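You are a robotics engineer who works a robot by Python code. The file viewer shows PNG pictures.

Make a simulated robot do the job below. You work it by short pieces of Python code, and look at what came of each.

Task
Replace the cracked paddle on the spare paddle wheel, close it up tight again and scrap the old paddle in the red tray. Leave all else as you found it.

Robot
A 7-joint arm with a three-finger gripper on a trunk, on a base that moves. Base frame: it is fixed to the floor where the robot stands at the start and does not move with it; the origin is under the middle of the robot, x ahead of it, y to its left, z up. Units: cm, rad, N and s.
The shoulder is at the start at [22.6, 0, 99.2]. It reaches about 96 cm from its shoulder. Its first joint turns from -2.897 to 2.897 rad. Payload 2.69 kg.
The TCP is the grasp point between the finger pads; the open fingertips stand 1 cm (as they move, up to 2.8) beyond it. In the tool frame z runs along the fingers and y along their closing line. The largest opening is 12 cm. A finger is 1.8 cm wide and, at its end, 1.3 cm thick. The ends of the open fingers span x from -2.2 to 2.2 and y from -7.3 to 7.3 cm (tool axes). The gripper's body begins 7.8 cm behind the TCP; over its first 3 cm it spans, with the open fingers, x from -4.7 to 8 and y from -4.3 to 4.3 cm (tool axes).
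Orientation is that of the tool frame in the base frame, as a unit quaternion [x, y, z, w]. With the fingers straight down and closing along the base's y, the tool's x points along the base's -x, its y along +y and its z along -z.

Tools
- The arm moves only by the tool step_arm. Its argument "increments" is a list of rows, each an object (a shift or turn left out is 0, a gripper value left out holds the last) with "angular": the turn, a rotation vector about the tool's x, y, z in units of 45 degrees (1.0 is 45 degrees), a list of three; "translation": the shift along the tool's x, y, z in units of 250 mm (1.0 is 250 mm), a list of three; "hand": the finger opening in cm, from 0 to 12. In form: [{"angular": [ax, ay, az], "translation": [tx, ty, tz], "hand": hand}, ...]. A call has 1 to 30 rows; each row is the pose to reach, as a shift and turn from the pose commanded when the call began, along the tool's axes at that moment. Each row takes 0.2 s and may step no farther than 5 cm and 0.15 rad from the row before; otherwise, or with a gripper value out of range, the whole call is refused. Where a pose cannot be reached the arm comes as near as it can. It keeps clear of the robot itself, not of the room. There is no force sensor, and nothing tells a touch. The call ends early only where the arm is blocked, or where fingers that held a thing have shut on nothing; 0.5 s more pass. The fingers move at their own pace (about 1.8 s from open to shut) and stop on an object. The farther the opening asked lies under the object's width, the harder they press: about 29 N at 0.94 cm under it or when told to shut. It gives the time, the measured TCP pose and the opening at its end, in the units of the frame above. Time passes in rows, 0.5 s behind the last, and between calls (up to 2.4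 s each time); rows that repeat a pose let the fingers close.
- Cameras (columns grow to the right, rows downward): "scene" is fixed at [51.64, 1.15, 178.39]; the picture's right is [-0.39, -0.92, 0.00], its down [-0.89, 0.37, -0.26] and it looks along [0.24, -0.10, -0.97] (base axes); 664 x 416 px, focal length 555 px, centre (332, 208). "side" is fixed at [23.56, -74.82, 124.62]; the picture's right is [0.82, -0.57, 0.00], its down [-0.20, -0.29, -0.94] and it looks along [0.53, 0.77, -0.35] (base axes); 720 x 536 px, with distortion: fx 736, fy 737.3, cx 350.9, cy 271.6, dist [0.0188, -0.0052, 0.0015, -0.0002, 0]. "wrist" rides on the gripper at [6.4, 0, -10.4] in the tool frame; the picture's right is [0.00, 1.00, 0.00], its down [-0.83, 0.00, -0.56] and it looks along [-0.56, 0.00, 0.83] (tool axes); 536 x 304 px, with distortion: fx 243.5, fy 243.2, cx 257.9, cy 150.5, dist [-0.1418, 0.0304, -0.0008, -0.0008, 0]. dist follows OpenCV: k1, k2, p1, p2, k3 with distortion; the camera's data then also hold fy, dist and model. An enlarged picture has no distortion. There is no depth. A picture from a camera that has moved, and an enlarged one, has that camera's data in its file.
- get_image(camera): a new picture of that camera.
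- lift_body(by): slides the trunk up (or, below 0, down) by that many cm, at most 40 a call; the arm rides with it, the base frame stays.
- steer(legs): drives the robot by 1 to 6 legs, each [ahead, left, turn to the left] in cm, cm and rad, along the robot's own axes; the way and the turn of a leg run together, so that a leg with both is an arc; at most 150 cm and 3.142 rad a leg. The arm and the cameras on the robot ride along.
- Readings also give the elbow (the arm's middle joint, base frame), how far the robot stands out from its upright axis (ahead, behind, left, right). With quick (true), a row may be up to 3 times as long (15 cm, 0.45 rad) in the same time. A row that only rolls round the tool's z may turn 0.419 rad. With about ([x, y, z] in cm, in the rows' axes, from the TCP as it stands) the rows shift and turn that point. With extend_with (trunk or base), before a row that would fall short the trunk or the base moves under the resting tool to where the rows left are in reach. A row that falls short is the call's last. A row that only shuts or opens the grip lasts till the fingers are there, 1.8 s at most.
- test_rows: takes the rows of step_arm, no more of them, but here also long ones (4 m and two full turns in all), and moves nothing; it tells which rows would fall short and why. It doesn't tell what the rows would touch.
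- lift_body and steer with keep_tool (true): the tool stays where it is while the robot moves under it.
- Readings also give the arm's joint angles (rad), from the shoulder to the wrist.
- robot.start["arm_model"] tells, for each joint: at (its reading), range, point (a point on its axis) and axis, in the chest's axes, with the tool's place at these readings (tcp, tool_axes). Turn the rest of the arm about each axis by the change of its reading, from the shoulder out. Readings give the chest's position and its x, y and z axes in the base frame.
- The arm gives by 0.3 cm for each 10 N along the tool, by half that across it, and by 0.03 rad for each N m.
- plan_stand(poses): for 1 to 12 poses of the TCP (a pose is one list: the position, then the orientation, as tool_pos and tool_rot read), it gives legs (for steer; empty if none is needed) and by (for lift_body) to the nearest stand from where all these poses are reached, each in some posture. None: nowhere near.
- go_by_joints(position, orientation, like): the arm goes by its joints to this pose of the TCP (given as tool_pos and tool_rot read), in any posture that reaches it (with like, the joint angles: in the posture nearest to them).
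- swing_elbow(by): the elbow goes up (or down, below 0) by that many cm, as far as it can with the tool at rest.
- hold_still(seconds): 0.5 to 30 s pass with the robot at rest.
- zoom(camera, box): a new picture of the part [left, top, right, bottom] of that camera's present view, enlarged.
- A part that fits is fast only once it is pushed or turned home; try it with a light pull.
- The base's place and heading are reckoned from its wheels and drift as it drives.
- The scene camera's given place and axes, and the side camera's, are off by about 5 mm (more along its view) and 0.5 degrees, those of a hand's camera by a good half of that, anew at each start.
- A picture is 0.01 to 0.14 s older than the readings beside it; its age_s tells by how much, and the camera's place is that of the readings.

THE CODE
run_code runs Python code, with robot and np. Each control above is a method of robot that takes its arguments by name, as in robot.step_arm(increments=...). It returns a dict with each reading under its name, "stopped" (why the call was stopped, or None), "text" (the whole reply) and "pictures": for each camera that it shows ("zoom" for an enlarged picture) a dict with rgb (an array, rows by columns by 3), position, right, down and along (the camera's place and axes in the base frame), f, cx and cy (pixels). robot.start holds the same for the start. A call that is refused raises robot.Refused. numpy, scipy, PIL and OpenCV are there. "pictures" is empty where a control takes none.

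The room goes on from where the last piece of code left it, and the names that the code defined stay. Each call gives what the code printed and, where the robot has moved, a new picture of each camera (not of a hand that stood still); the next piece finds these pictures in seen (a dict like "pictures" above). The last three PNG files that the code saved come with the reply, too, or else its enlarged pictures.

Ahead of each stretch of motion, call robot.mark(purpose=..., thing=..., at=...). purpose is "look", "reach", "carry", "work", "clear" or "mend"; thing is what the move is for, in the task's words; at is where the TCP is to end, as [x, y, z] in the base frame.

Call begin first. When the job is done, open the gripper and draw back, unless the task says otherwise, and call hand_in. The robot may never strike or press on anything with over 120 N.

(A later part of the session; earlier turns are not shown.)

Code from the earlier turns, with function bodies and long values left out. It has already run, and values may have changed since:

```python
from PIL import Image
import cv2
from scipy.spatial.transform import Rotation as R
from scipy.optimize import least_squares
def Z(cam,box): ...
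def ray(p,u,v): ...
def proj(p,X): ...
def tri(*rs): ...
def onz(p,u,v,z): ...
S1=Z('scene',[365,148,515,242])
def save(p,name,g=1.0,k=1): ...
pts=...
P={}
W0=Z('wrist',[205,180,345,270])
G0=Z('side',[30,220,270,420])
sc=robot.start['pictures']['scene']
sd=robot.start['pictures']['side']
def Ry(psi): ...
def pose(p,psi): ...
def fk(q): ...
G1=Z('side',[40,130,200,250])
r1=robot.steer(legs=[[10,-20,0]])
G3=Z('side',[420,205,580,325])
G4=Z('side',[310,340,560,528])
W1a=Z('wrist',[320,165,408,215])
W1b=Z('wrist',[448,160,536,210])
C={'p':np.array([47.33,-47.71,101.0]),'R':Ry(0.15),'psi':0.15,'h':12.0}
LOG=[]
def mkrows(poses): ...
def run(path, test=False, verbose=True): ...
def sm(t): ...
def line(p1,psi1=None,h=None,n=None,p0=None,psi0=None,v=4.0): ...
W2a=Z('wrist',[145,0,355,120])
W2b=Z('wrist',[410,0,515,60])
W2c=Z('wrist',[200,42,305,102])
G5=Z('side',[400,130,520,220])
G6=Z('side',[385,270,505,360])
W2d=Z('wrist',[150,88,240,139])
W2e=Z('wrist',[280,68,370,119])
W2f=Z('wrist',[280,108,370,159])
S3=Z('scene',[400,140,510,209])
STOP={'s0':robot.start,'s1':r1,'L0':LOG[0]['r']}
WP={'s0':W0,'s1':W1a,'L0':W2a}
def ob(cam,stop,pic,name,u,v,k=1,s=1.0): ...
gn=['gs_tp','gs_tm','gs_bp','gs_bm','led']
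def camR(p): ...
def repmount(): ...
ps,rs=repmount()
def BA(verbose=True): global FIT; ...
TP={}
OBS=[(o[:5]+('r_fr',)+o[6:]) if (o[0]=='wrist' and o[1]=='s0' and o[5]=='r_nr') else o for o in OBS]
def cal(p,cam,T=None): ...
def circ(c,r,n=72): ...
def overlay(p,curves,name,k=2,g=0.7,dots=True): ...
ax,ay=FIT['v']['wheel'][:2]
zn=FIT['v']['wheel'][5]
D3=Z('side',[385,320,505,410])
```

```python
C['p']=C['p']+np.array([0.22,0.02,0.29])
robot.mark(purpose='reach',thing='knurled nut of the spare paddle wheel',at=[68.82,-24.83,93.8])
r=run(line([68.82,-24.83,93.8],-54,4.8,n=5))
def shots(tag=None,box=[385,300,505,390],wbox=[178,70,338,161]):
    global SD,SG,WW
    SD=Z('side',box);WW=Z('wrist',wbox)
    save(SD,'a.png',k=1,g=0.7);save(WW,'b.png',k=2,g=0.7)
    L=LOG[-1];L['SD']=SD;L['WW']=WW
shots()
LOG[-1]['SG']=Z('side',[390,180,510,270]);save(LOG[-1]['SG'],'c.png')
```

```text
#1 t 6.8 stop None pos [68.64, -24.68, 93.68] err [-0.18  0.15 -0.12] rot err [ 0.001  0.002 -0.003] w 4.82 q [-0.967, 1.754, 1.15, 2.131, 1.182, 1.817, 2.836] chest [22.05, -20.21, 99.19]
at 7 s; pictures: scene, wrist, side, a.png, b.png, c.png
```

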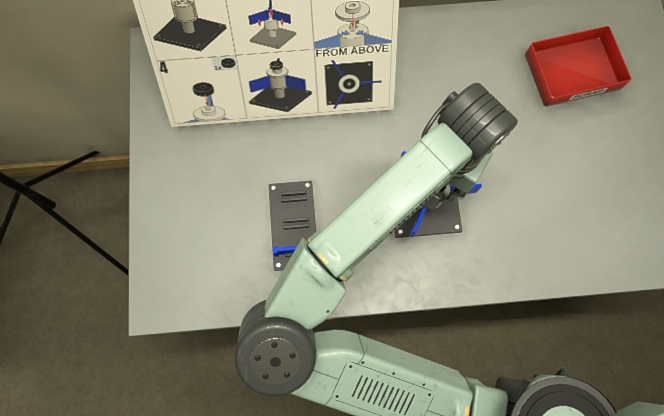

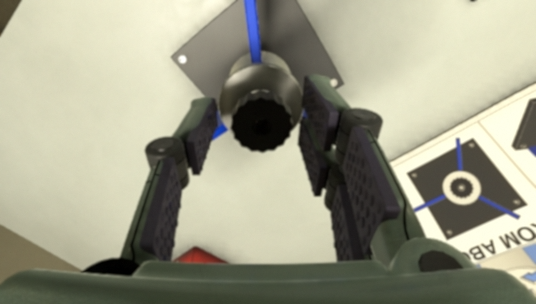

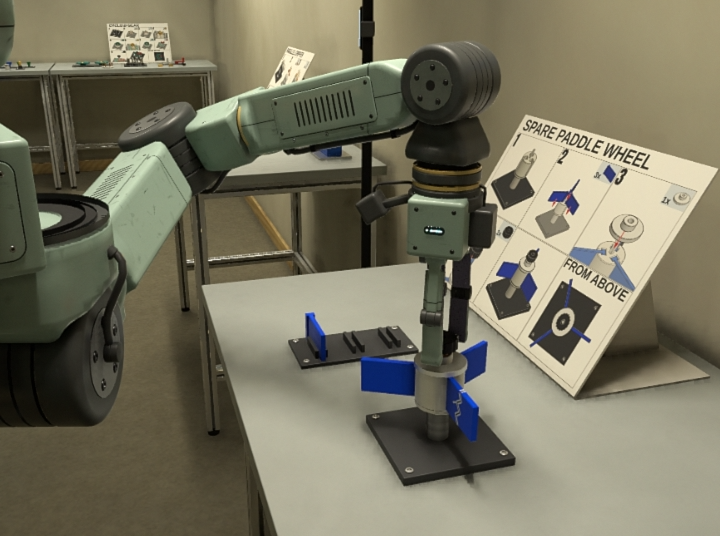

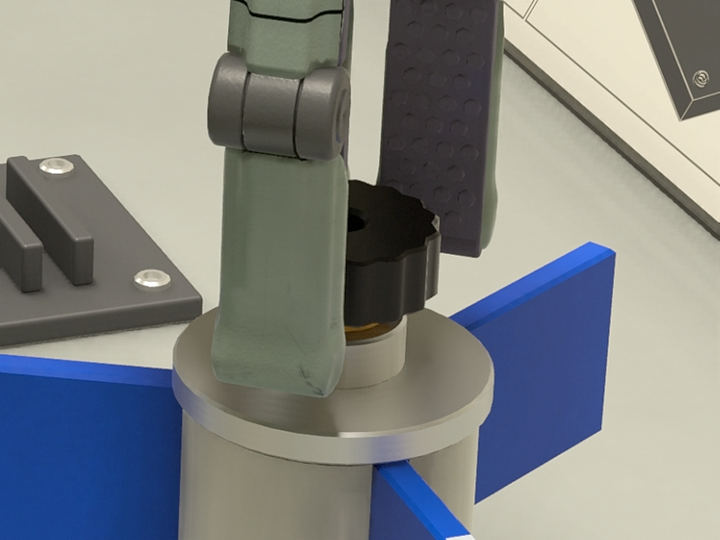

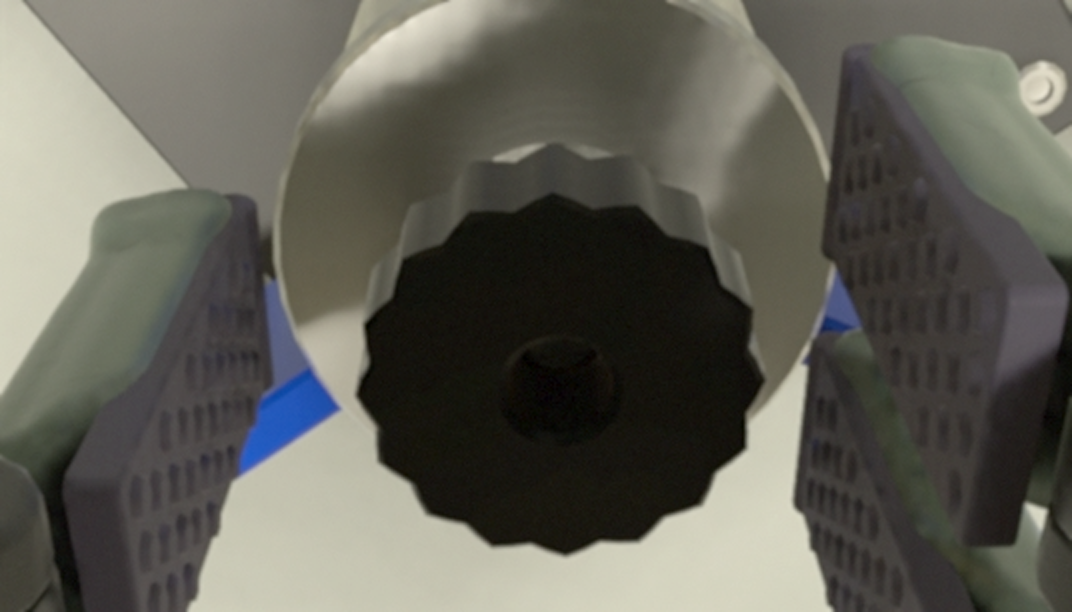

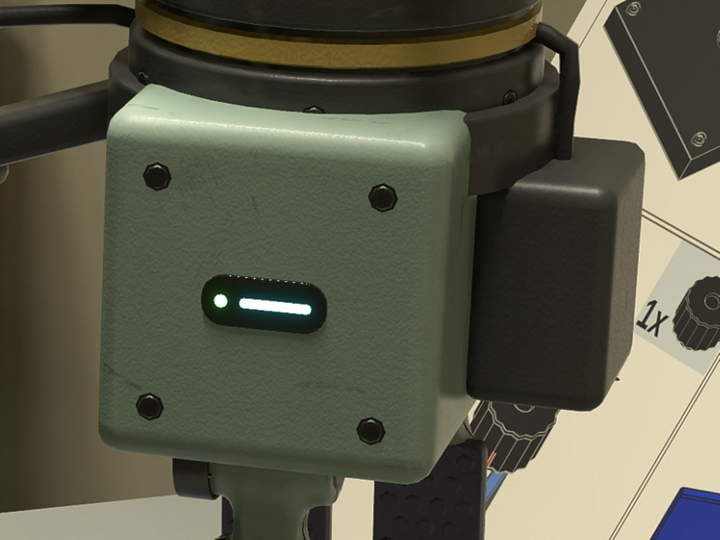

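```python
def addstop(i):
    s='L%d'%i;STOP[s]=LOG[i]['r'];WP[s]=LOG[i]['WW'];return s
s=addstop(1)
ob('wrist',s,WW,'nut',562,388,2);ob('wrist',s,WW,'w_fl',1043,88,2)
for n,(u,v) in zip(gn,[(157,176.5),(383,198),(149,406),(371,430.5),(220.5,301)]): ob('side',s,LOG[1]['SG'],n,u,v)
for n,u,v in [('f4_4.8',256,196),('f5_4.8',273,388),('f0_4.8',843,47),('f1_4.8',822,252),('f2_4.8',813,335),('f3_4.8',794,506)]: ob('wrist',s,WW,n,u,v,2,1.5)
ob('side',s,SD,'f3_4.8',480,257,s=2)
Wx=Z('wrist',[140,30,230,81])
def blob(p,X,cam,rad=22):
    u,v=proj(cal(p,cam),X);g=cv2.cvtColor(p['rgb'],cv2.COLOR_RGB2GRAY).astype(float)
    yy,xx=np.mgrid[:g.shape[0],:g.shape[1]]+0.5
    m=(xx-u)**2+(yy-v)**2<rad**2
    th=np.percentile(g[m],15)*0.65+0.35*np.percentile(g[m],90)
    b=((g>th)&m).astype(np.uint8);cs,_=cv2.findContours(b,cv2.RETR_EXTERNAL,cv2.CHAIN_APPROX_NONE)
    c=cv2.convexHull(max(cs,key=cv2.contourArea));M=cv2.moments(c)
    return M['m10']/M['m00']+.5,M['m01']/M['m00']+.5,(u,v),M['m00']
def wpt(n):
    q=FIT['v']['wheel'] if n[0]=='w' else FIT['v']['rack'];a=np.radians(q[3]);hx=q[4];hy=q[4] if n[0]=='w' else q[5]
    sx=1 if n[2]=='f' else -1;sy=1 if n[3]=='l' else -1
    return np.array([q[0]+sx*hx*np.cos(a)-sy*hy*np.sin(a),q[1]+sx*hx*np.sin(a)+sy*hy*np.cos(a),q[2]])
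b=blob(Wx,wpt('w_nr'),'wrist',38);print(b);ob('wrist',s,Wx,'w_nr',b[0],b[1])
BA();
T=FIT['T'][s];print(T[0],'nut in tool',T[1].T@(FIT['v']['wheel'][[0,1,5]]-T[0]))
for L in LOG:
    p,Rm,_=fk(L['r']['joint angles']);Rc=np.array(L['r']['chest axes']).T;print(Rc@p+L['r']['chest position'],L['r']['tool_pos'],L['p'])
```

```text
(265.30366348579577, 182.3990896128112, (np.float64(270.61429932082814), np.float64(184.33058030575683)), 1519.5)
d_scene [-0.533  0.298 -0.594 -0.004  0.005 -0.   ] +- [0.258 0.288 0.262 0.003 0.003 0.002]
d_side [-0.239 -0.077 -0.425  0.006 -0.003  0.001] +- [0.121 0.124 0.146 0.001 0.001 0.001]
d_wrist [-0.46  -0.264  0.112 -0.002 -0.002 -0.001] +- [0.03  0.018 0.105 0.001 0.001 0.001]
d_s0 [-0.326  0.302  0.028  0.     0.     0.002] +- [0.074 0.079 0.038 0.001 0.001 0.002]
d_s1 [-0.004  0.004  0.023  0.001  0.     0.   ] +- [0.051 0.051 0.039 0.001 0.001 0.001]
d_L0 [ 0.008  0.011 -0.04  -0.001 -0.    -0.   ] +- [0.041 0.041 0.036 0.001 0.001 0.001]
d_L1 [ 0.01  -0.024 -0.003 -0.     0.    -0.   ] +- [0.041 0.041 0.038 0.001 0.001 0.001]
wheel [ 68.837 -24.8    81.107 -17.718   5.117  92.326] +- [0.043 0.042 0.116 0.106 0.014 0.11 ]
rack [ 74.259  -1.28   80.709 -17.825   7.115   3.107] +- [0.068 0.091 0.128 0.136 0.02  0.014]
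gs [  1.703  -4.26  -12.844  -9.237] +- [0.006 0.046 0.104 0.101]
led [  0.651  -4.31  -11.04 ] +- [0.01  0.049 0.103]
fx [1.306 0.913] +- [0.009 0.008]
crk_botn [ 66.091 -32.504  85.318] +- [0.052 0.046 0.116]
crk_top [ 66.351 -32.655  88.897] +- [0.044 0.041 0.11 ]
fo12 [6.049 0.955] +- [0.058 0.095]
fo4.8 [2.46  2.725] +- [0.015 0.104]
fo6 [3.062 2.626] +- [0.017 0.103]
new_T [70.577  3.653 84.288] +- [0.075 0.108 0.128]
new_botn [68.092 -3.188 80.625] +- [0.067 0.092 0.129]
new_tip [68.367 -3.281 84.234] +- [0.066 0.091 0.124]
pf_top [ 76.897 -23.089  88.914] +- [0.065 0.058 0.118]
pl_nr_bot [ 61.295 -28.709  80.026] +- [0.053 0.052 0.123]
pl_nr_top [ 61.368 -28.629  80.886] +- [0.046 0.046 0.119]
pn_top [ 63.342 -18.694  88.911] +- [0.053 0.061 0.115]
mount [  6.032  -0.114 -10.205] [[ 0.004  1.    -0.003]
 [-0.83   0.002 -0.557]
 [-0.557  0.004  0.83 ]]
wrist s0 crk_botn [-1.622 -0.48 ]
wrist L0 nut [0.557 1.734]
[ 68.592 -24.747  93.655] nut in tool [-0.188  0.169  1.329]
[ 69.751 -24.884  98.774] [69.86, -24.79, 98.85] [ 69.6 -24.8  98.5]
[ 68.606 -24.826  93.691] [68.64, -24.68, 93.68] [ 68.82 -24.83  93.8 ]
at 7 s; pictures: 054_zoom.png
```

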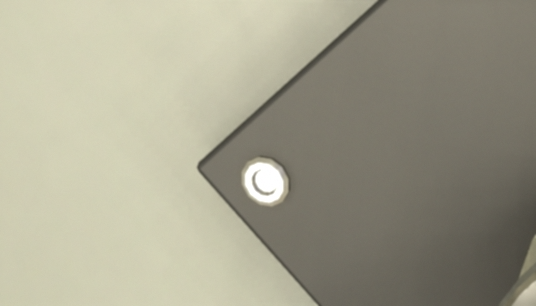

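```python
AX=np.array([68.84,-24.80])
C['p']=np.array([68.60,-24.75,93.67])
def A(z,d=(0,0)): return np.array([AX[0]+d[0],AX[1]+d[1],z])
def fkpos(r):
    p,Rm,_=fk(r['joint angles']);Rc=np.array(r['chest axes']).T;return Rc@p+r['chest position']+np.array([0.02,0.08,-0.02])
robot.mark(purpose='reach',thing='knurled nut of the spare paddle wheel',at=list(A(93.75)))
r=run([(A(93.75),-54,4.8),(A(93.75),-54,0)]);print(fkpos(r))
robot.mark(purpose='work',thing='knurled nut: unscrew it',at=list(A(93.77)))
r=run(line(A(93.77),-28,0,n=4));print(fkpos(r))
shots()
LOG[-1]['SG']=Z('side',[390,180,510,270]);save(LOG[-1]['SG'],'c.png')
```

```text
#2 t 7.9 stop None pos [68.79, -24.8, 93.74] err [-0.05  0.   -0.01] rot err [ 0.004  0.003 -0.   ] w 3.29 q [-0.962, 1.756, 1.154, 2.122, 1.182, 1.817, 2.838] chest [22.05, -20.21, 99.19]
[ 68.839 -24.824  93.687]
#3 t 9.3 stop None pos [68.8, -24.83, 93.75] err [-0.04 -0.03 -0.02] rot err [0.001 0.006 0.002] w 3.29 q [-0.993, 1.833, 1.192, 2.121, 1.141, 1.742, 2.416] chest [22.12, -20.15, 99.07]
[ 68.893 -24.822  93.635]
at 9 s; pictures: scene, wrist, side, a.png, b.png, c.png
```

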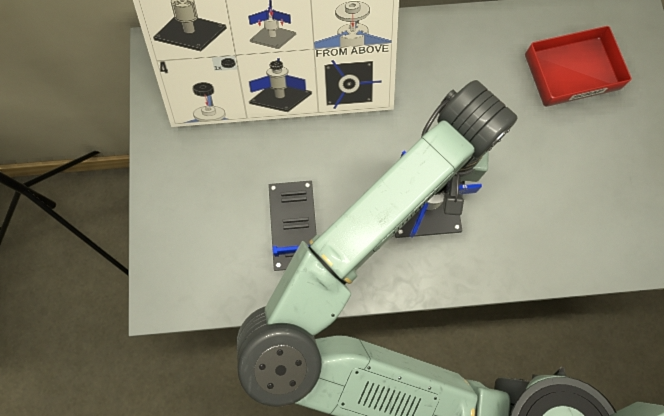

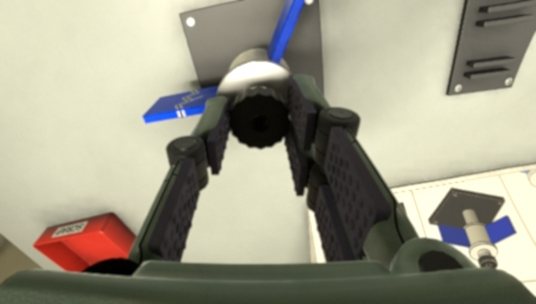

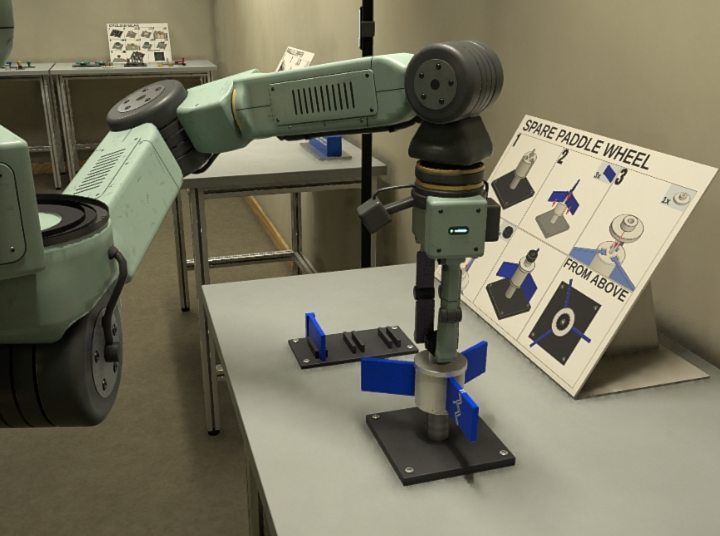

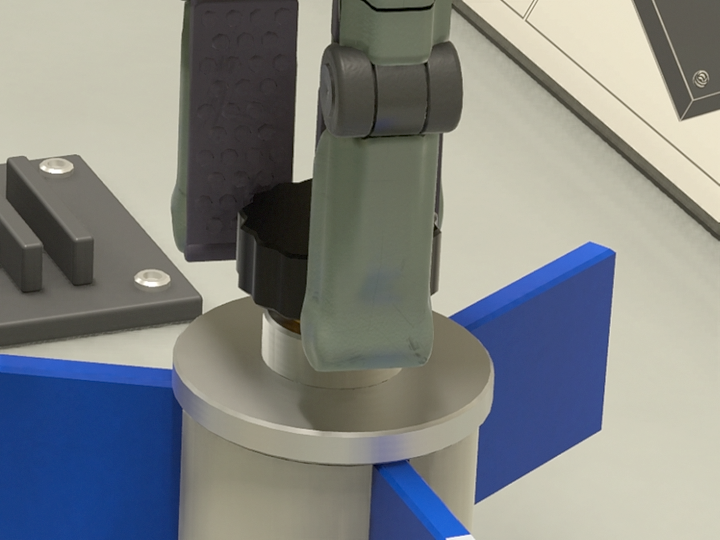

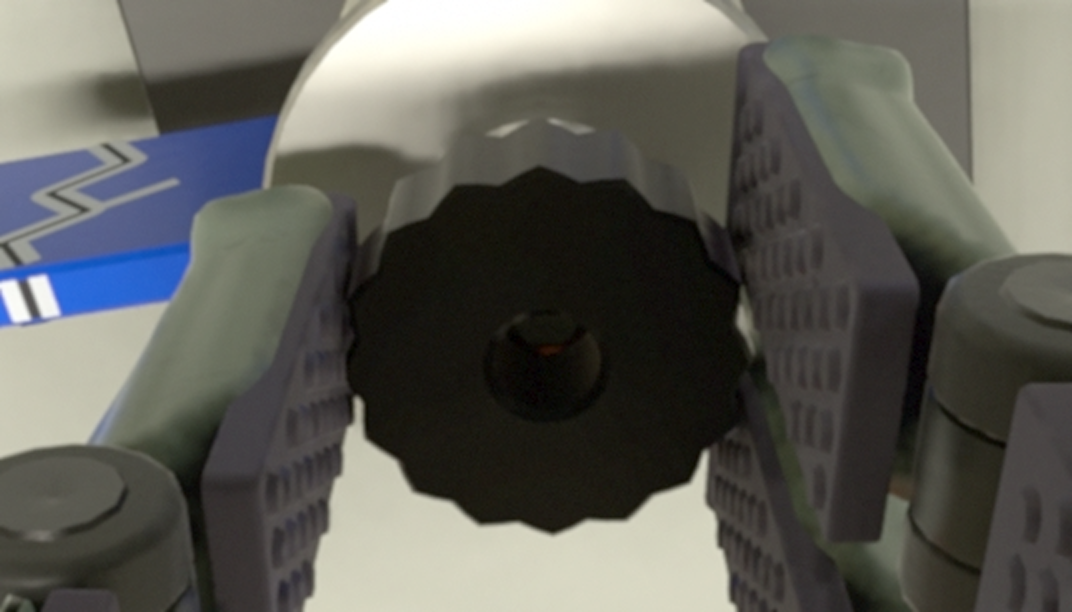

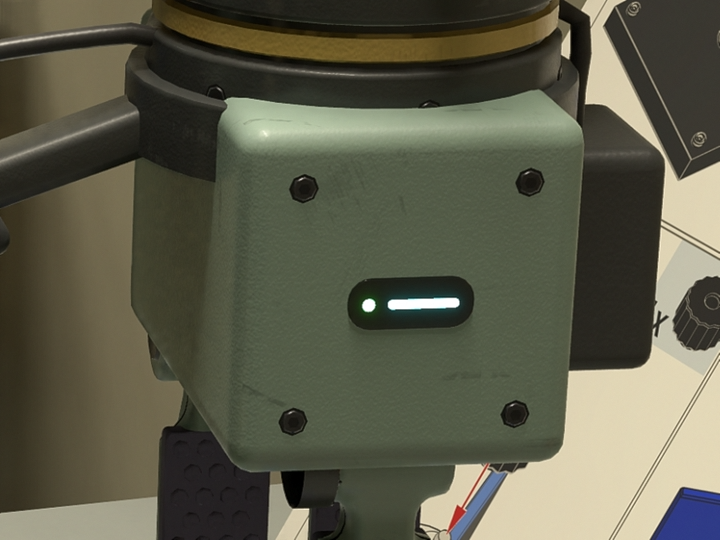

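```python
def roll(psi1,z1=None,h=None,step=20.,psi0=None,p0=None):
    psi0=C['psi'] if psi0 is None else psi0;p0=C['p'].copy() if p0 is None else np.array(p0,float)
    d=psi1-psi0;n=int(np.ceil(abs(d)/step))+1
    w=np.ones(n);w[0]=w[-1]=0.5;s=np.cumsum(w)/w.sum()
    z1=p0[2] if z1 is None else z1
    return [(np.array([p0[0],p0[1],p0[2]+(z1-p0[2])*t]),psi0+d*t,h) for t in s]
try:
    r=run(roll(268,93.92,0))
except robot.Refused as e:
    print('refused',e)
print(fkpos(r));shots()
```

```text
#4 t 12.8 stop None pos [68.84, -24.86, 93.82] err [ 0.   -0.06 -0.1 ] rot err [0.004 0.001 0.001] w 3.29 q [-1.04, 1.958, 1.25, 2.121, 1.075, 1.627, -2.691] chest [22.11, -20.13, 99.12]
[ 68.883 -24.751  93.729]
at 13 s; pictures: scene, wrist, side, a.png, b.png
```

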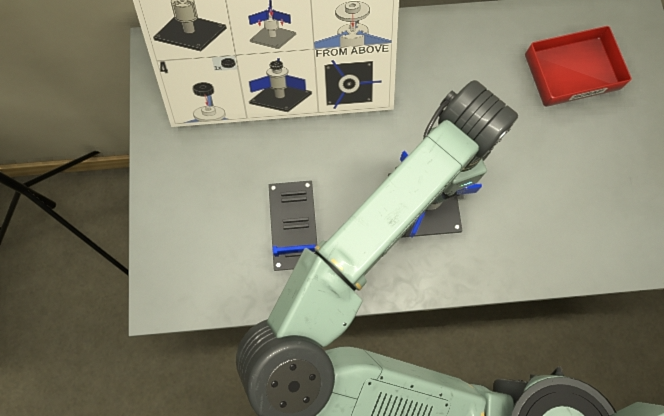

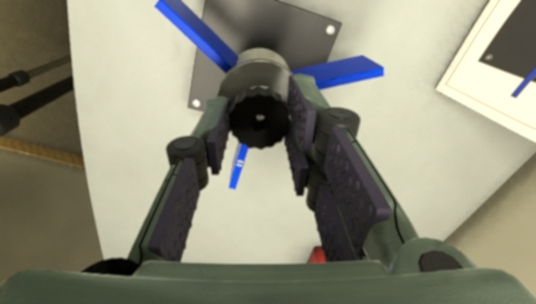

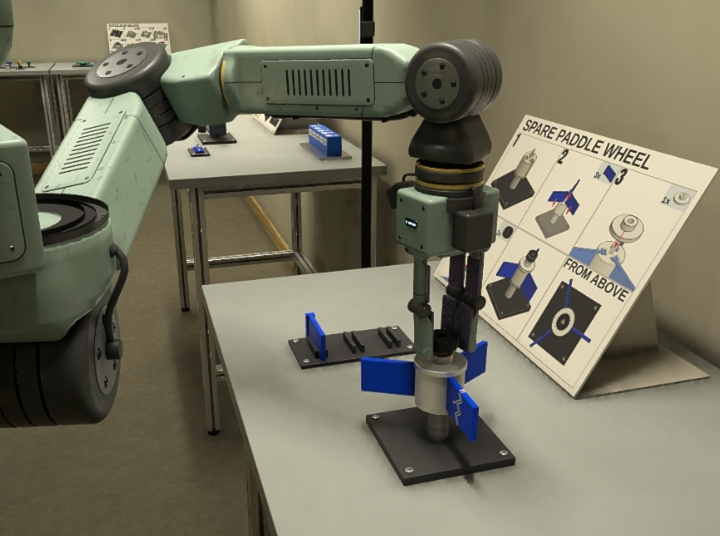

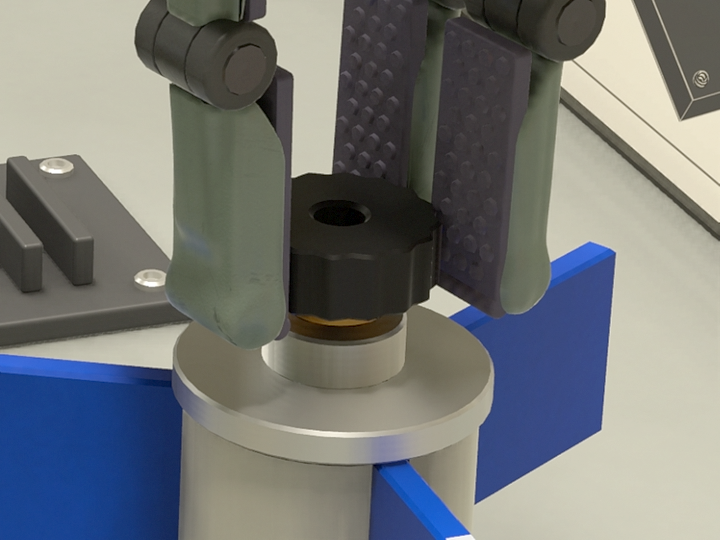

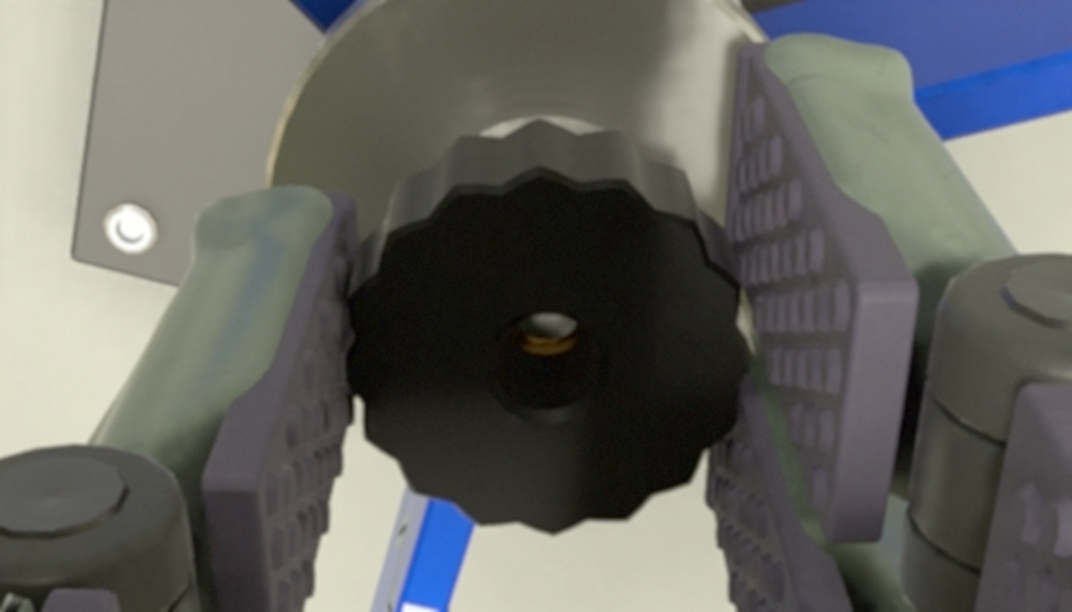

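```python
s=addstop(3)
for n,(u,v) in zip(gn,[(303.5,188),(529.5,181.5),(292.5,421),(514.5,413.5),(369,305)]): ob('side',s,LOG[3]['SG'],n,u,v)
ob('wrist',s,LOG[3]['WW'],'nut',546,364,2)
s=addstop(4)
def autoscrews(s,names):
    full=robot.get_image(camera='wrist')['pictures']['wrist'];tiles=[]
    for n in names:
        u,v=proj(cal(full,'wrist'),wpt(n));u=int(np.clip(u,45,491));v=int(np.clip(v,26,278))
        w=Z('wrist',[u-45,v-25,u+45,v+26]);cw=cal(w,'wrist')
        rad=np.linalg.norm(proj(cw,circ(wpt(n),0.6))-proj(cw,wpt(n)),axis=1).max()
        b=blob(w,wpt(n),'wrist',rad);ob('wrist',s,w,n,b[0],b[1])
        a=w['rgb'].copy();cv2.circle(a,(int(b[0]),int(b[1])),2,(255,0,0),-1);a=cv2.copyMakeBorder(a,60,60,60,60,0);tiles.append(a[int(b[1]):int(b[1])+120,int(b[0]):int(b[0])+120])
    return np.hstack(tiles)
t=autoscrews(s,['w_nl','w_fl']);Image.fromarray(t).save('b.png')
LOG[4]['SG']=Z('side',[390,180,510,270]);save(LOG[4]['SG'],'c.png')
ax,ay=FIT['v']['wheel'][:2];zn=FIT['v']['wheel'][5]
a1=overlay(cal(S1,'scene'),[circ([ax,ay,zn],0.52,36),circ([ax,ay,zn-1.1],0.3,36)],None,k=8)[1050:1450,2350:2750]
a2=overlay(cal(W2c,'wrist',FIT['T']['L0']),[circ([ax,ay,zn],0.52,36),circ([ax,ay,zn-1.1],0.3,36)],None,k=4)[580:980,830:1230]
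a3=overlay(cal(D3,'side'),[circ([ax,ay,zn],0.52,36)],None,k=4,g=0.5)[200:600,1160:1560]
a4=overlay(cal(SD,'side'),[circ([ax,ay,zn+0.14],0.52,36)],None,k=4,g=0.5)[680:1080,1160:1560]
Image.fromarray(np.vstack([np.hstack([a1,a2]),np.hstack([a3,a4])])).save('a.png')
```

```text
at 13 s; pictures: b.png, c.png, a.png
```

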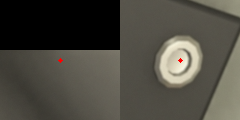

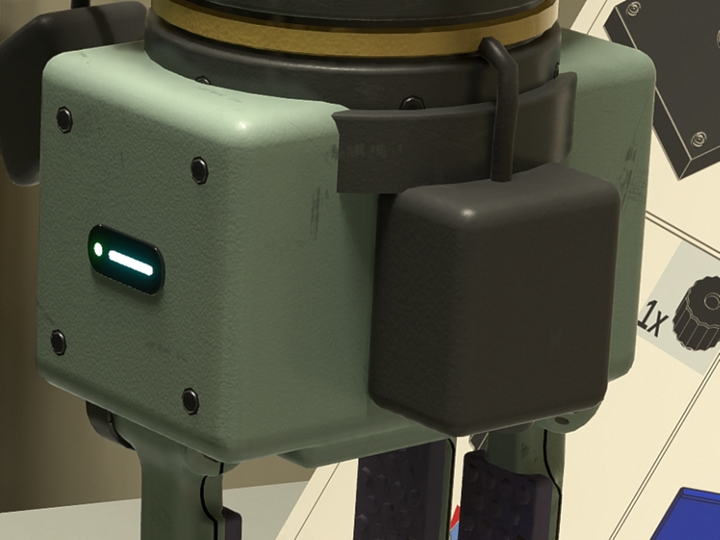

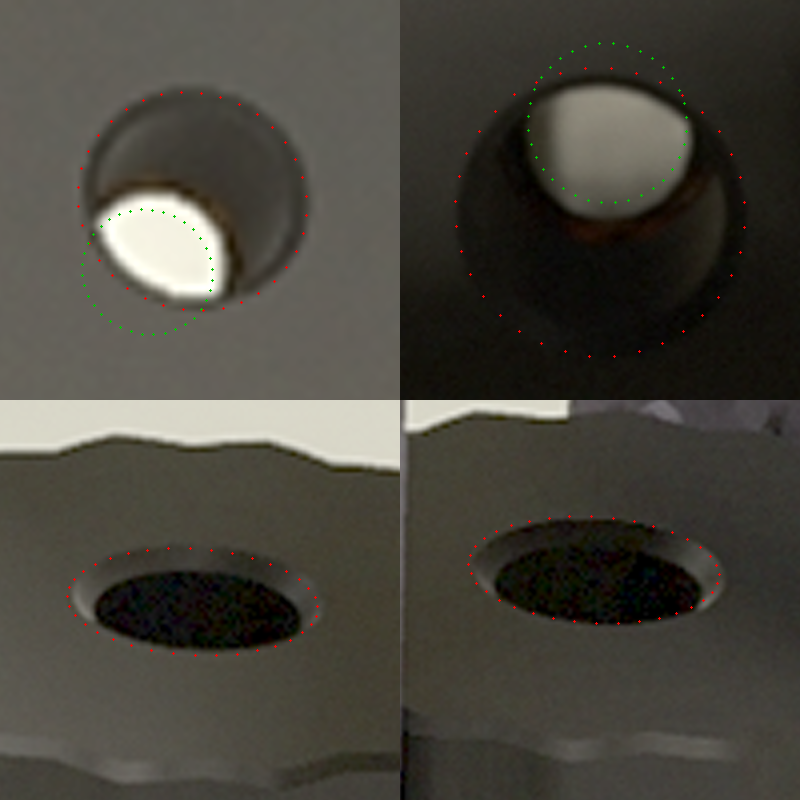

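```python
OBS=[o for o in OBS if not(o[1]=='L4' and o[5]=='w_nl')]
ob('wrist','L4',LOG[4]['WW'],'w_nr',130,228,2)
for n,(u,v) in zip(gn,[(65,119.5),(199.5,170.5),(58,341.5),(191,401),(98.5,248.5)]): ob('side','L4',LOG[4]['SG'],n,u,v)
TURN=322.
def unscrew(z0,a=-50,b=276,bias=0.12):
    global TURN
    robot.mark(purpose='work',thing='knurled nut: unscrew it',at=list(A(z0+0.14+bias)))
    run([(A(z0),C['psi'],4.5)]+roll(a,z0,4.5,step=23,p0=A(z0))+[(A(z0),a,0)])
    r=run(roll(b,z0+0.15*(b-a)/360+bias,0,step=21));TURN+=b-a
    return r
r=unscrew(93.88);print(fkpos(r),TURN);shots()
def nutview(dz):
    a4=overlay(cal(SD,'side'),[circ([ax,ay,zn+dz],0.52,36)],None,k=4,g=0.5)[500:1500,860:1860];Image.fromarray(a4).save('a.png')
nutview(TURN/360*0.15)
```

```text
#5 t 17.6 stop None pos [68.93, -24.92, 93.79] err [ 0.09 -0.12 -0.09] rot err [0.    0.    0.002] w 3.33 q [-0.96, 1.763, 1.155, 2.121, 1.182, 1.81, 2.766] chest [22.08, -20.01, 99.3]
#6 t 21.4 stop None pos [68.91, -24.88, 93.86] err [ 0.07  -0.08  -0.276] rot err [-0.006 -0.    -0.003] w 3.33 q [-1.054, 1.981, 1.255, 2.121, 1.056, 1.599, -2.813] chest [22.08, -20.2, 99.11]
[ 68.829 -24.917  93.876] 648.0
at 21 s; pictures: scene, wrist, side, b.png, a.png
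```

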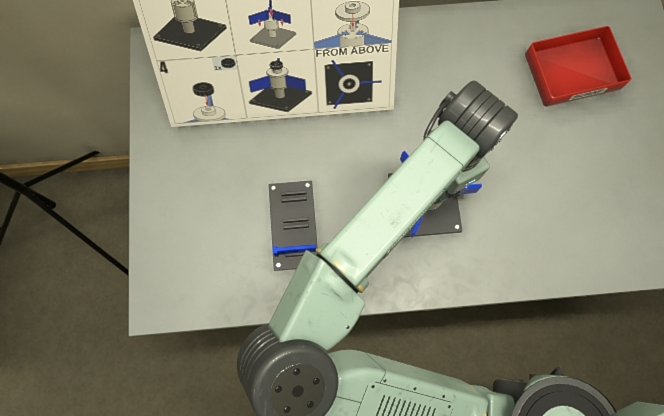

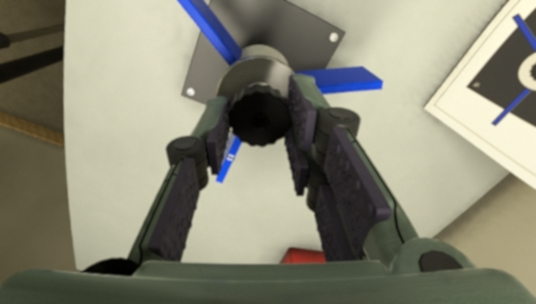

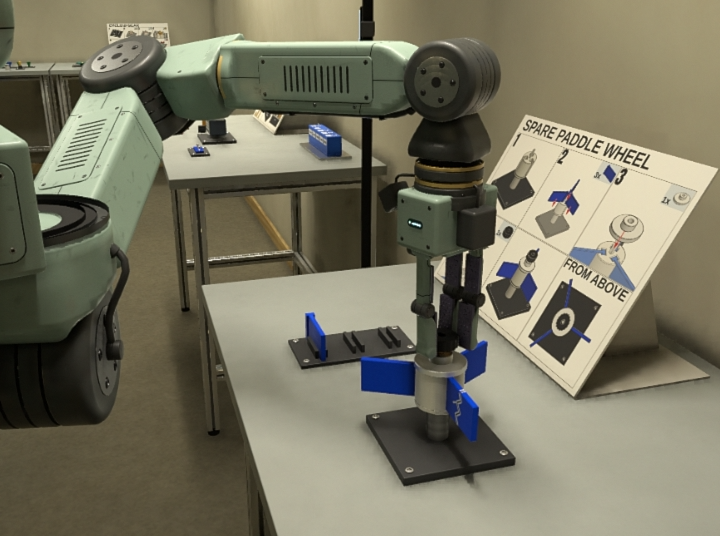

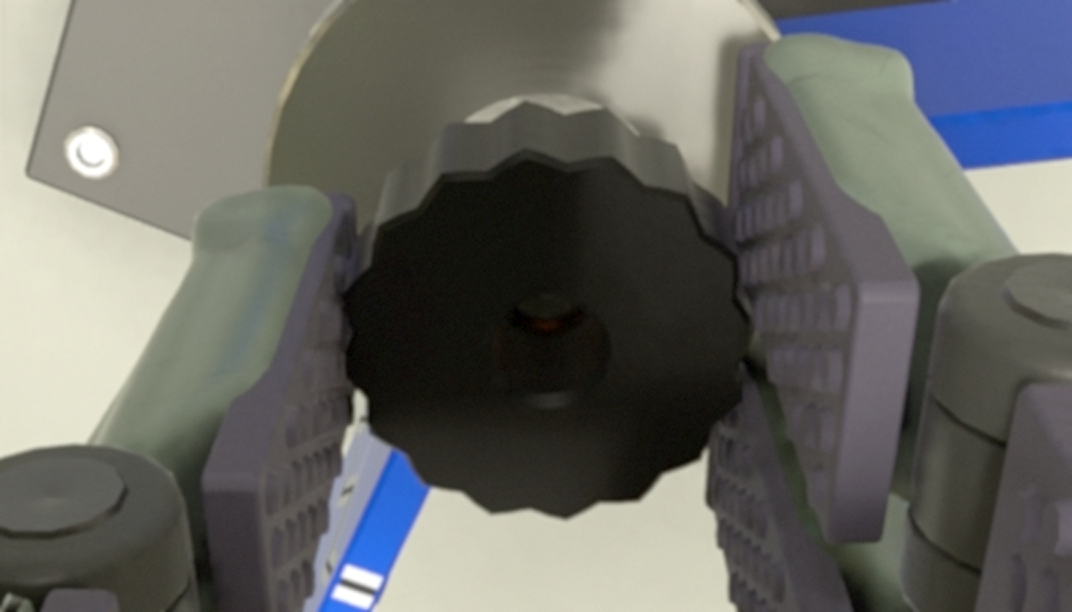

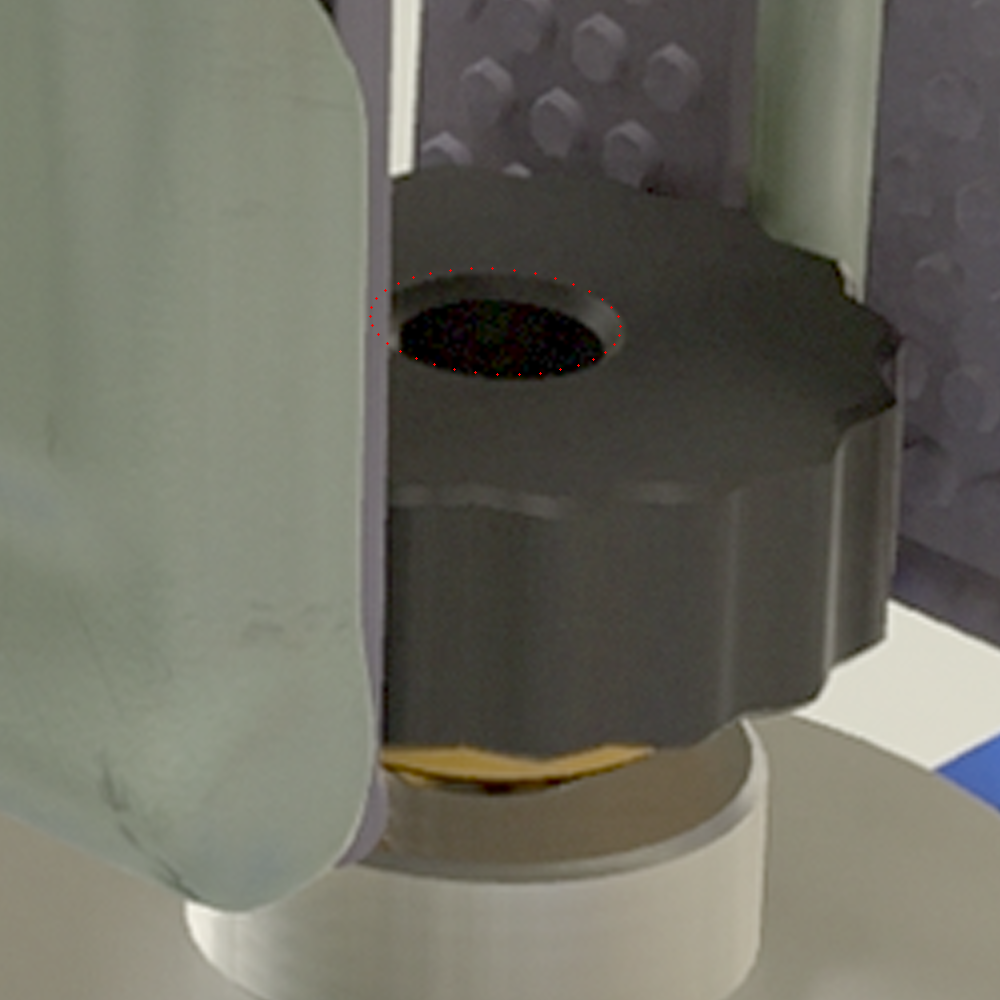

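```python
C['p']=C['p']+np.array([0.06,-0.08,-0.08])
r=unscrew(94.0);print(fkpos(r),TURN);shots()
nutview(TURN/360*0.15)
```

```text
#7 t 25.9 stop None pos [68.83, -24.89, 93.99] err [-0.01 -0.09 -0.01] rot err [-0.003 -0.001 -0.003] w 3.33 q [-0.962, 1.756, 1.147, 2.121, 1.178, 1.82, 2.77] chest [22.16, -20.19, 99.13]
#8 t 29.6 stop None pos [68.73, -24.81, 94.14] err [-0.11  -0.01  -0.116] rot err [ 0.006  0.003 -0.003] w 3.33 q [-1.051, 1.988, 1.257, 2.117, 1.056, 1.606, -2.813] chest [22.16, -20.18, 99.12]
[ 68.964 -24.761  93.989] 974.0
at 30 s; pictures: scene, wrist, side, b.png, a.png
```

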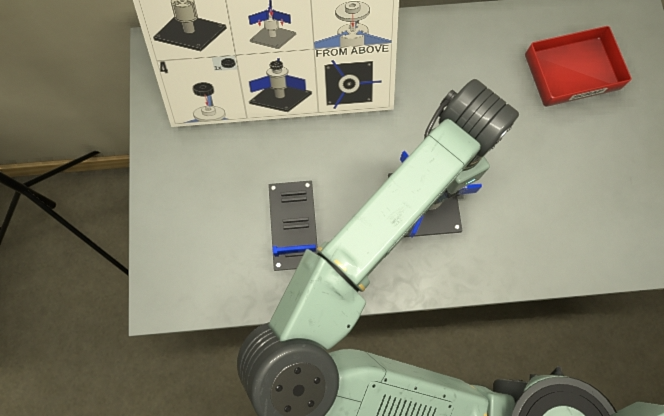

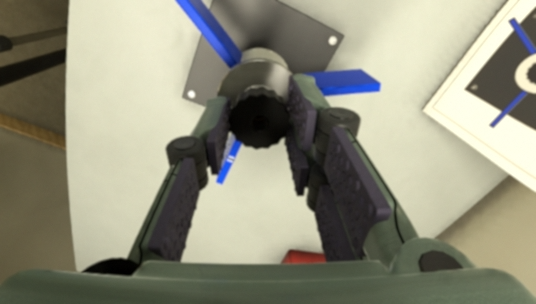

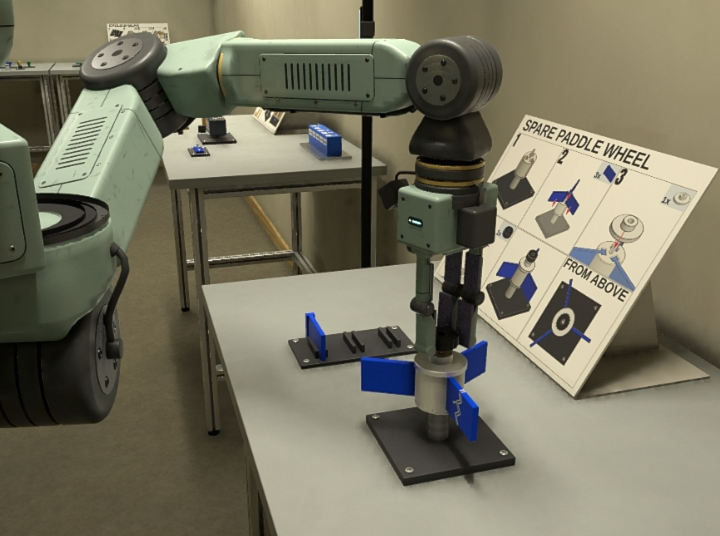

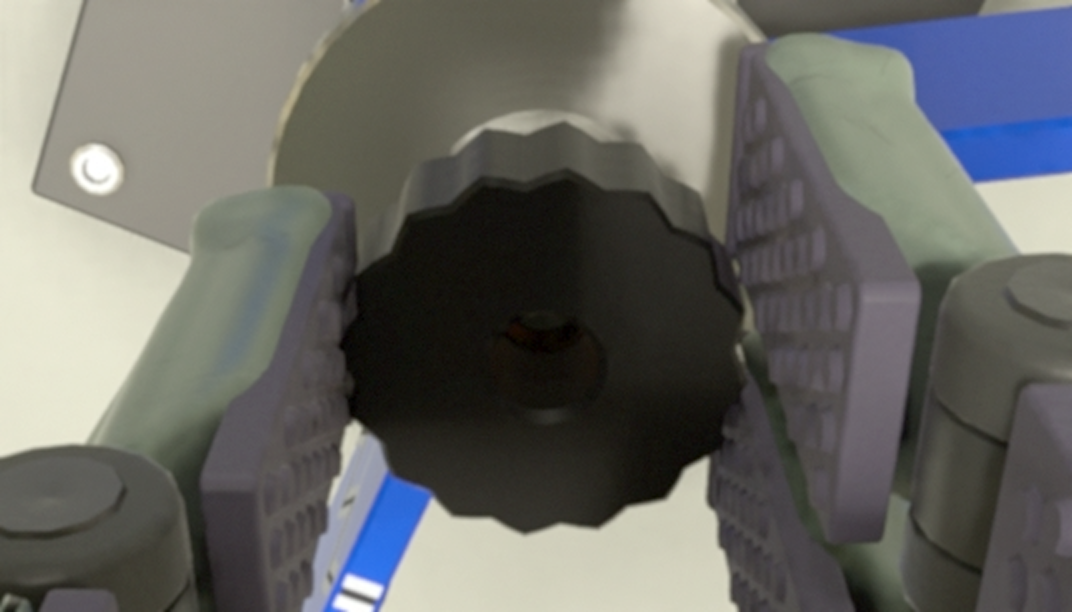

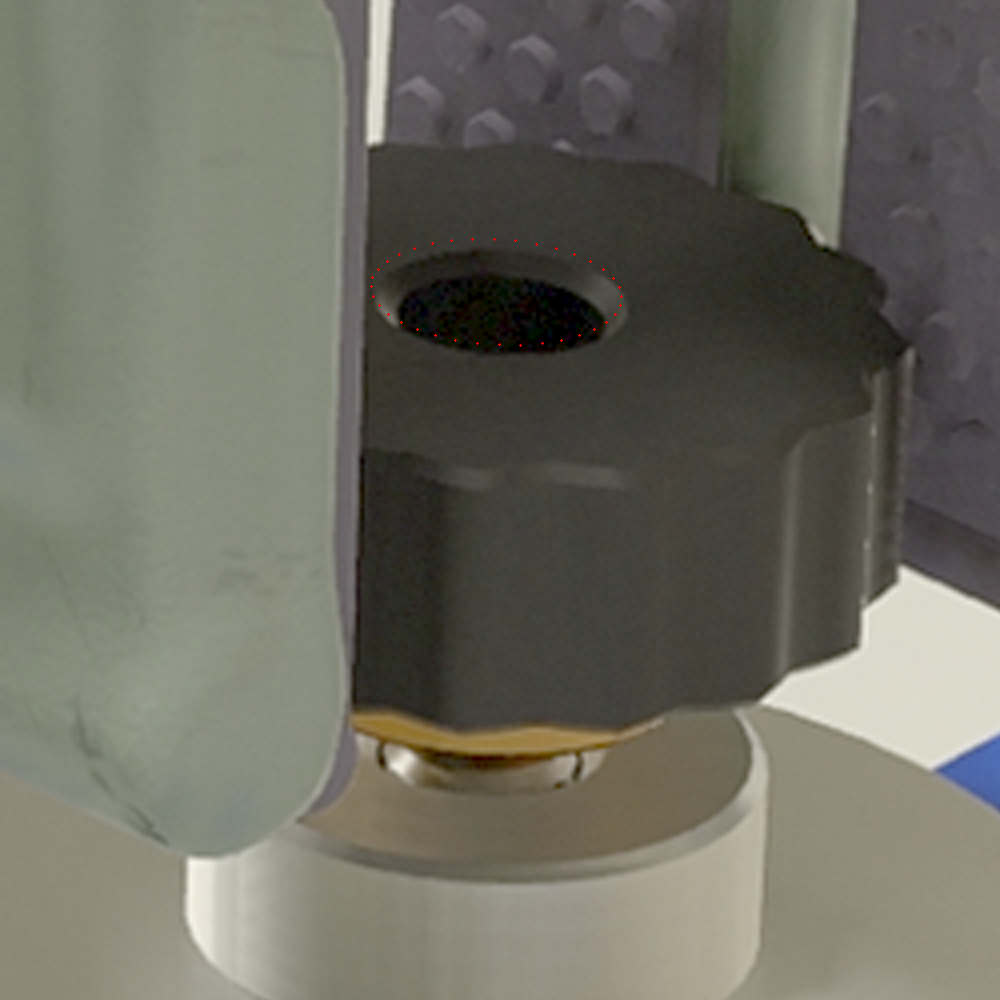

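```python
r=unscrew(94.11,a=-54,b=278,bias=0.14);print(fkpos(r),TURN);shots()
nutview(TURN/360*0.125+0.02)
```

```text
#9 t 34.1 stop None pos [68.73, -24.86, 94.14] err [-0.11 -0.06  0.03] rot err [ 0.003  0.001 -0.002] w 3.28 q [-0.967, 1.775, 1.154, 2.117, 1.169, 1.806, 2.845] chest [22.16, -20.19, 99.13]
#10 t 37.9 stop None pos [68.91, -24.74, 94.21] err [ 0.07   0.06  -0.178] rot err [-0.     0.003  0.005] w 3.28 q [-1.047, 1.969, 1.248, 2.115, 1.063, 1.62, -2.861] chest [22.15, -20.2, 99.17]
[ 68.981 -24.782  94.091] 1306.0
at 38 s; pictures: scene, wrist, side, b.png, a.png
```

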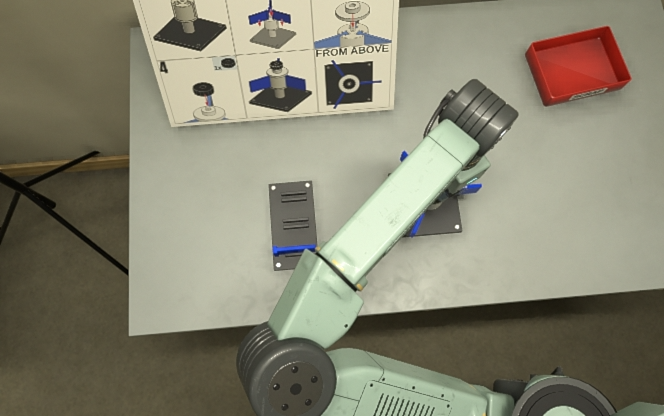

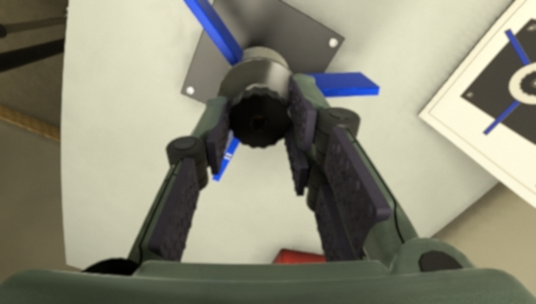

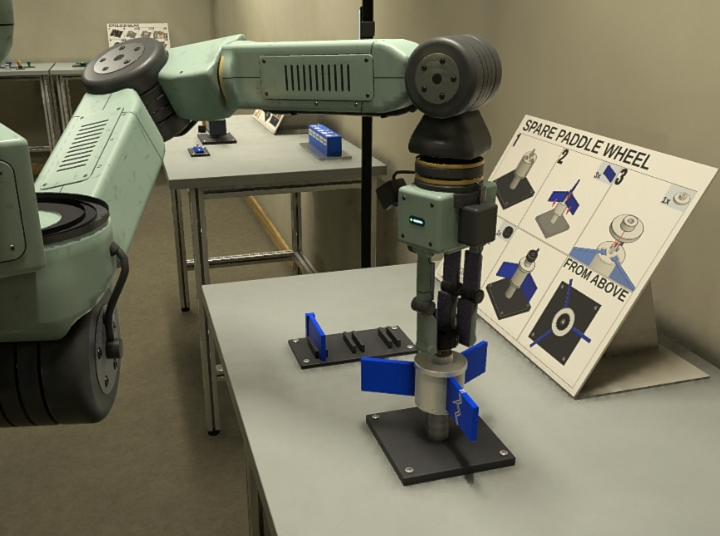

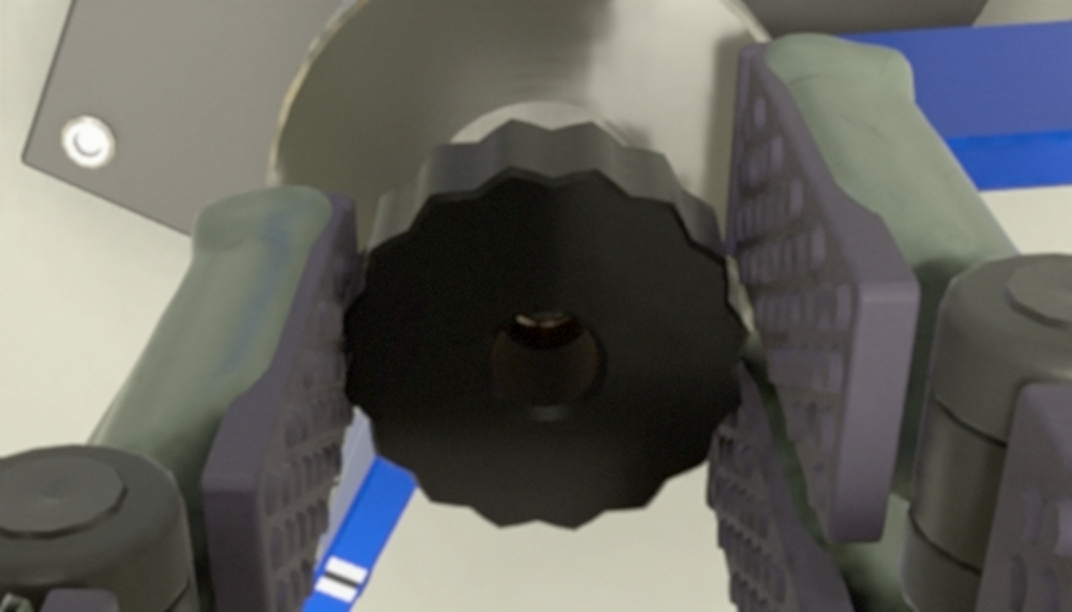

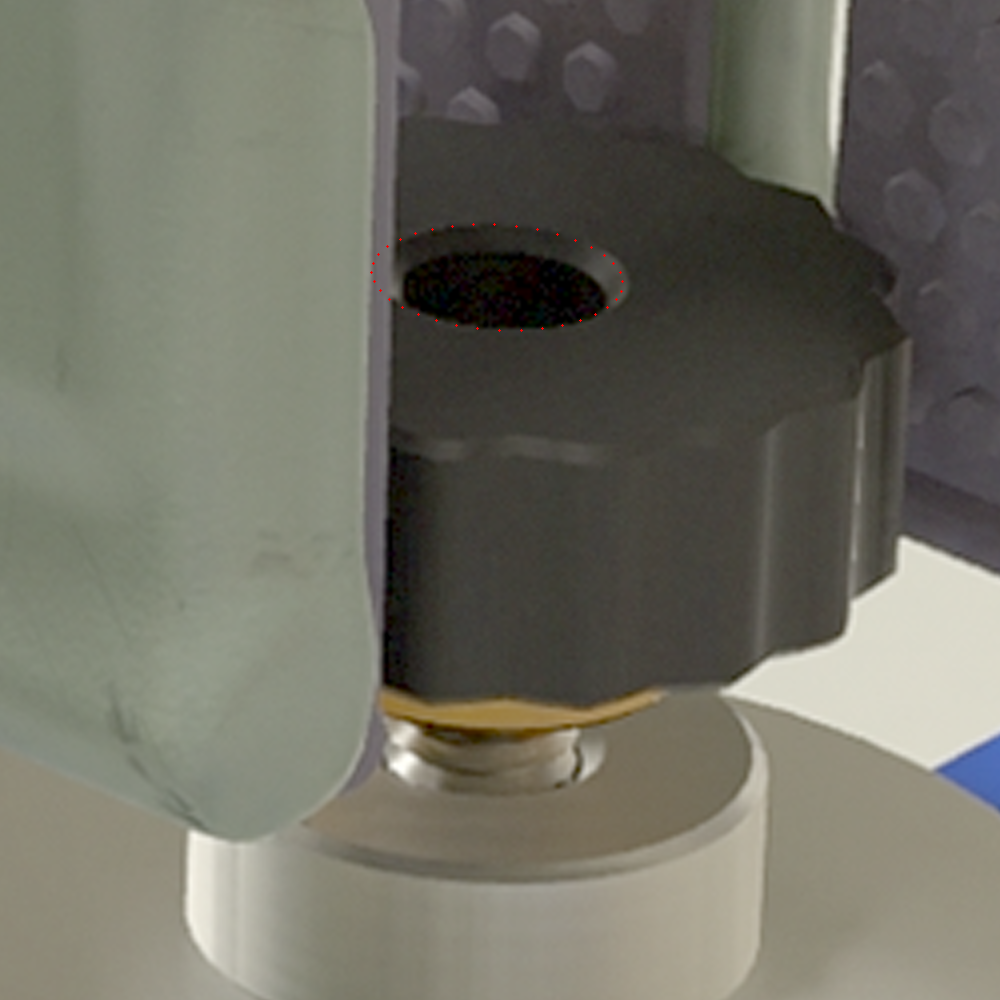

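```python
r=unscrew(94.23,a=-54,b=278,bias=0.16);print(fkpos(r),TURN);shots()
nutview(TURN/360*0.125+0.02)
```

```text
#11 t 42.3 stop None pos [68.87, -24.72, 94.21] err [ 0.03  0.08 -0.02] rot err [-0.004  0.002 -0.004] w 3.36 q [-0.974, 1.78, 1.154, 2.117, 1.161, 1.801, 2.852] chest [22.16, -20.18, 99.1]
#12 t 46.3 stop None pos [68.92, -24.77, 94.48] err [ 0.08   0.03  -0.048] rot err [0.003 0.003 0.002] w 3.31 q [-1.045, 1.974, 1.241, 2.11, 1.058, 1.628, -2.857] chest [22.17, -20.17, 99.08]
[ 68.986 -24.764  94.372] 1638.0
at 46 s; pictures: scene, wrist, side, b.png, a.png
```

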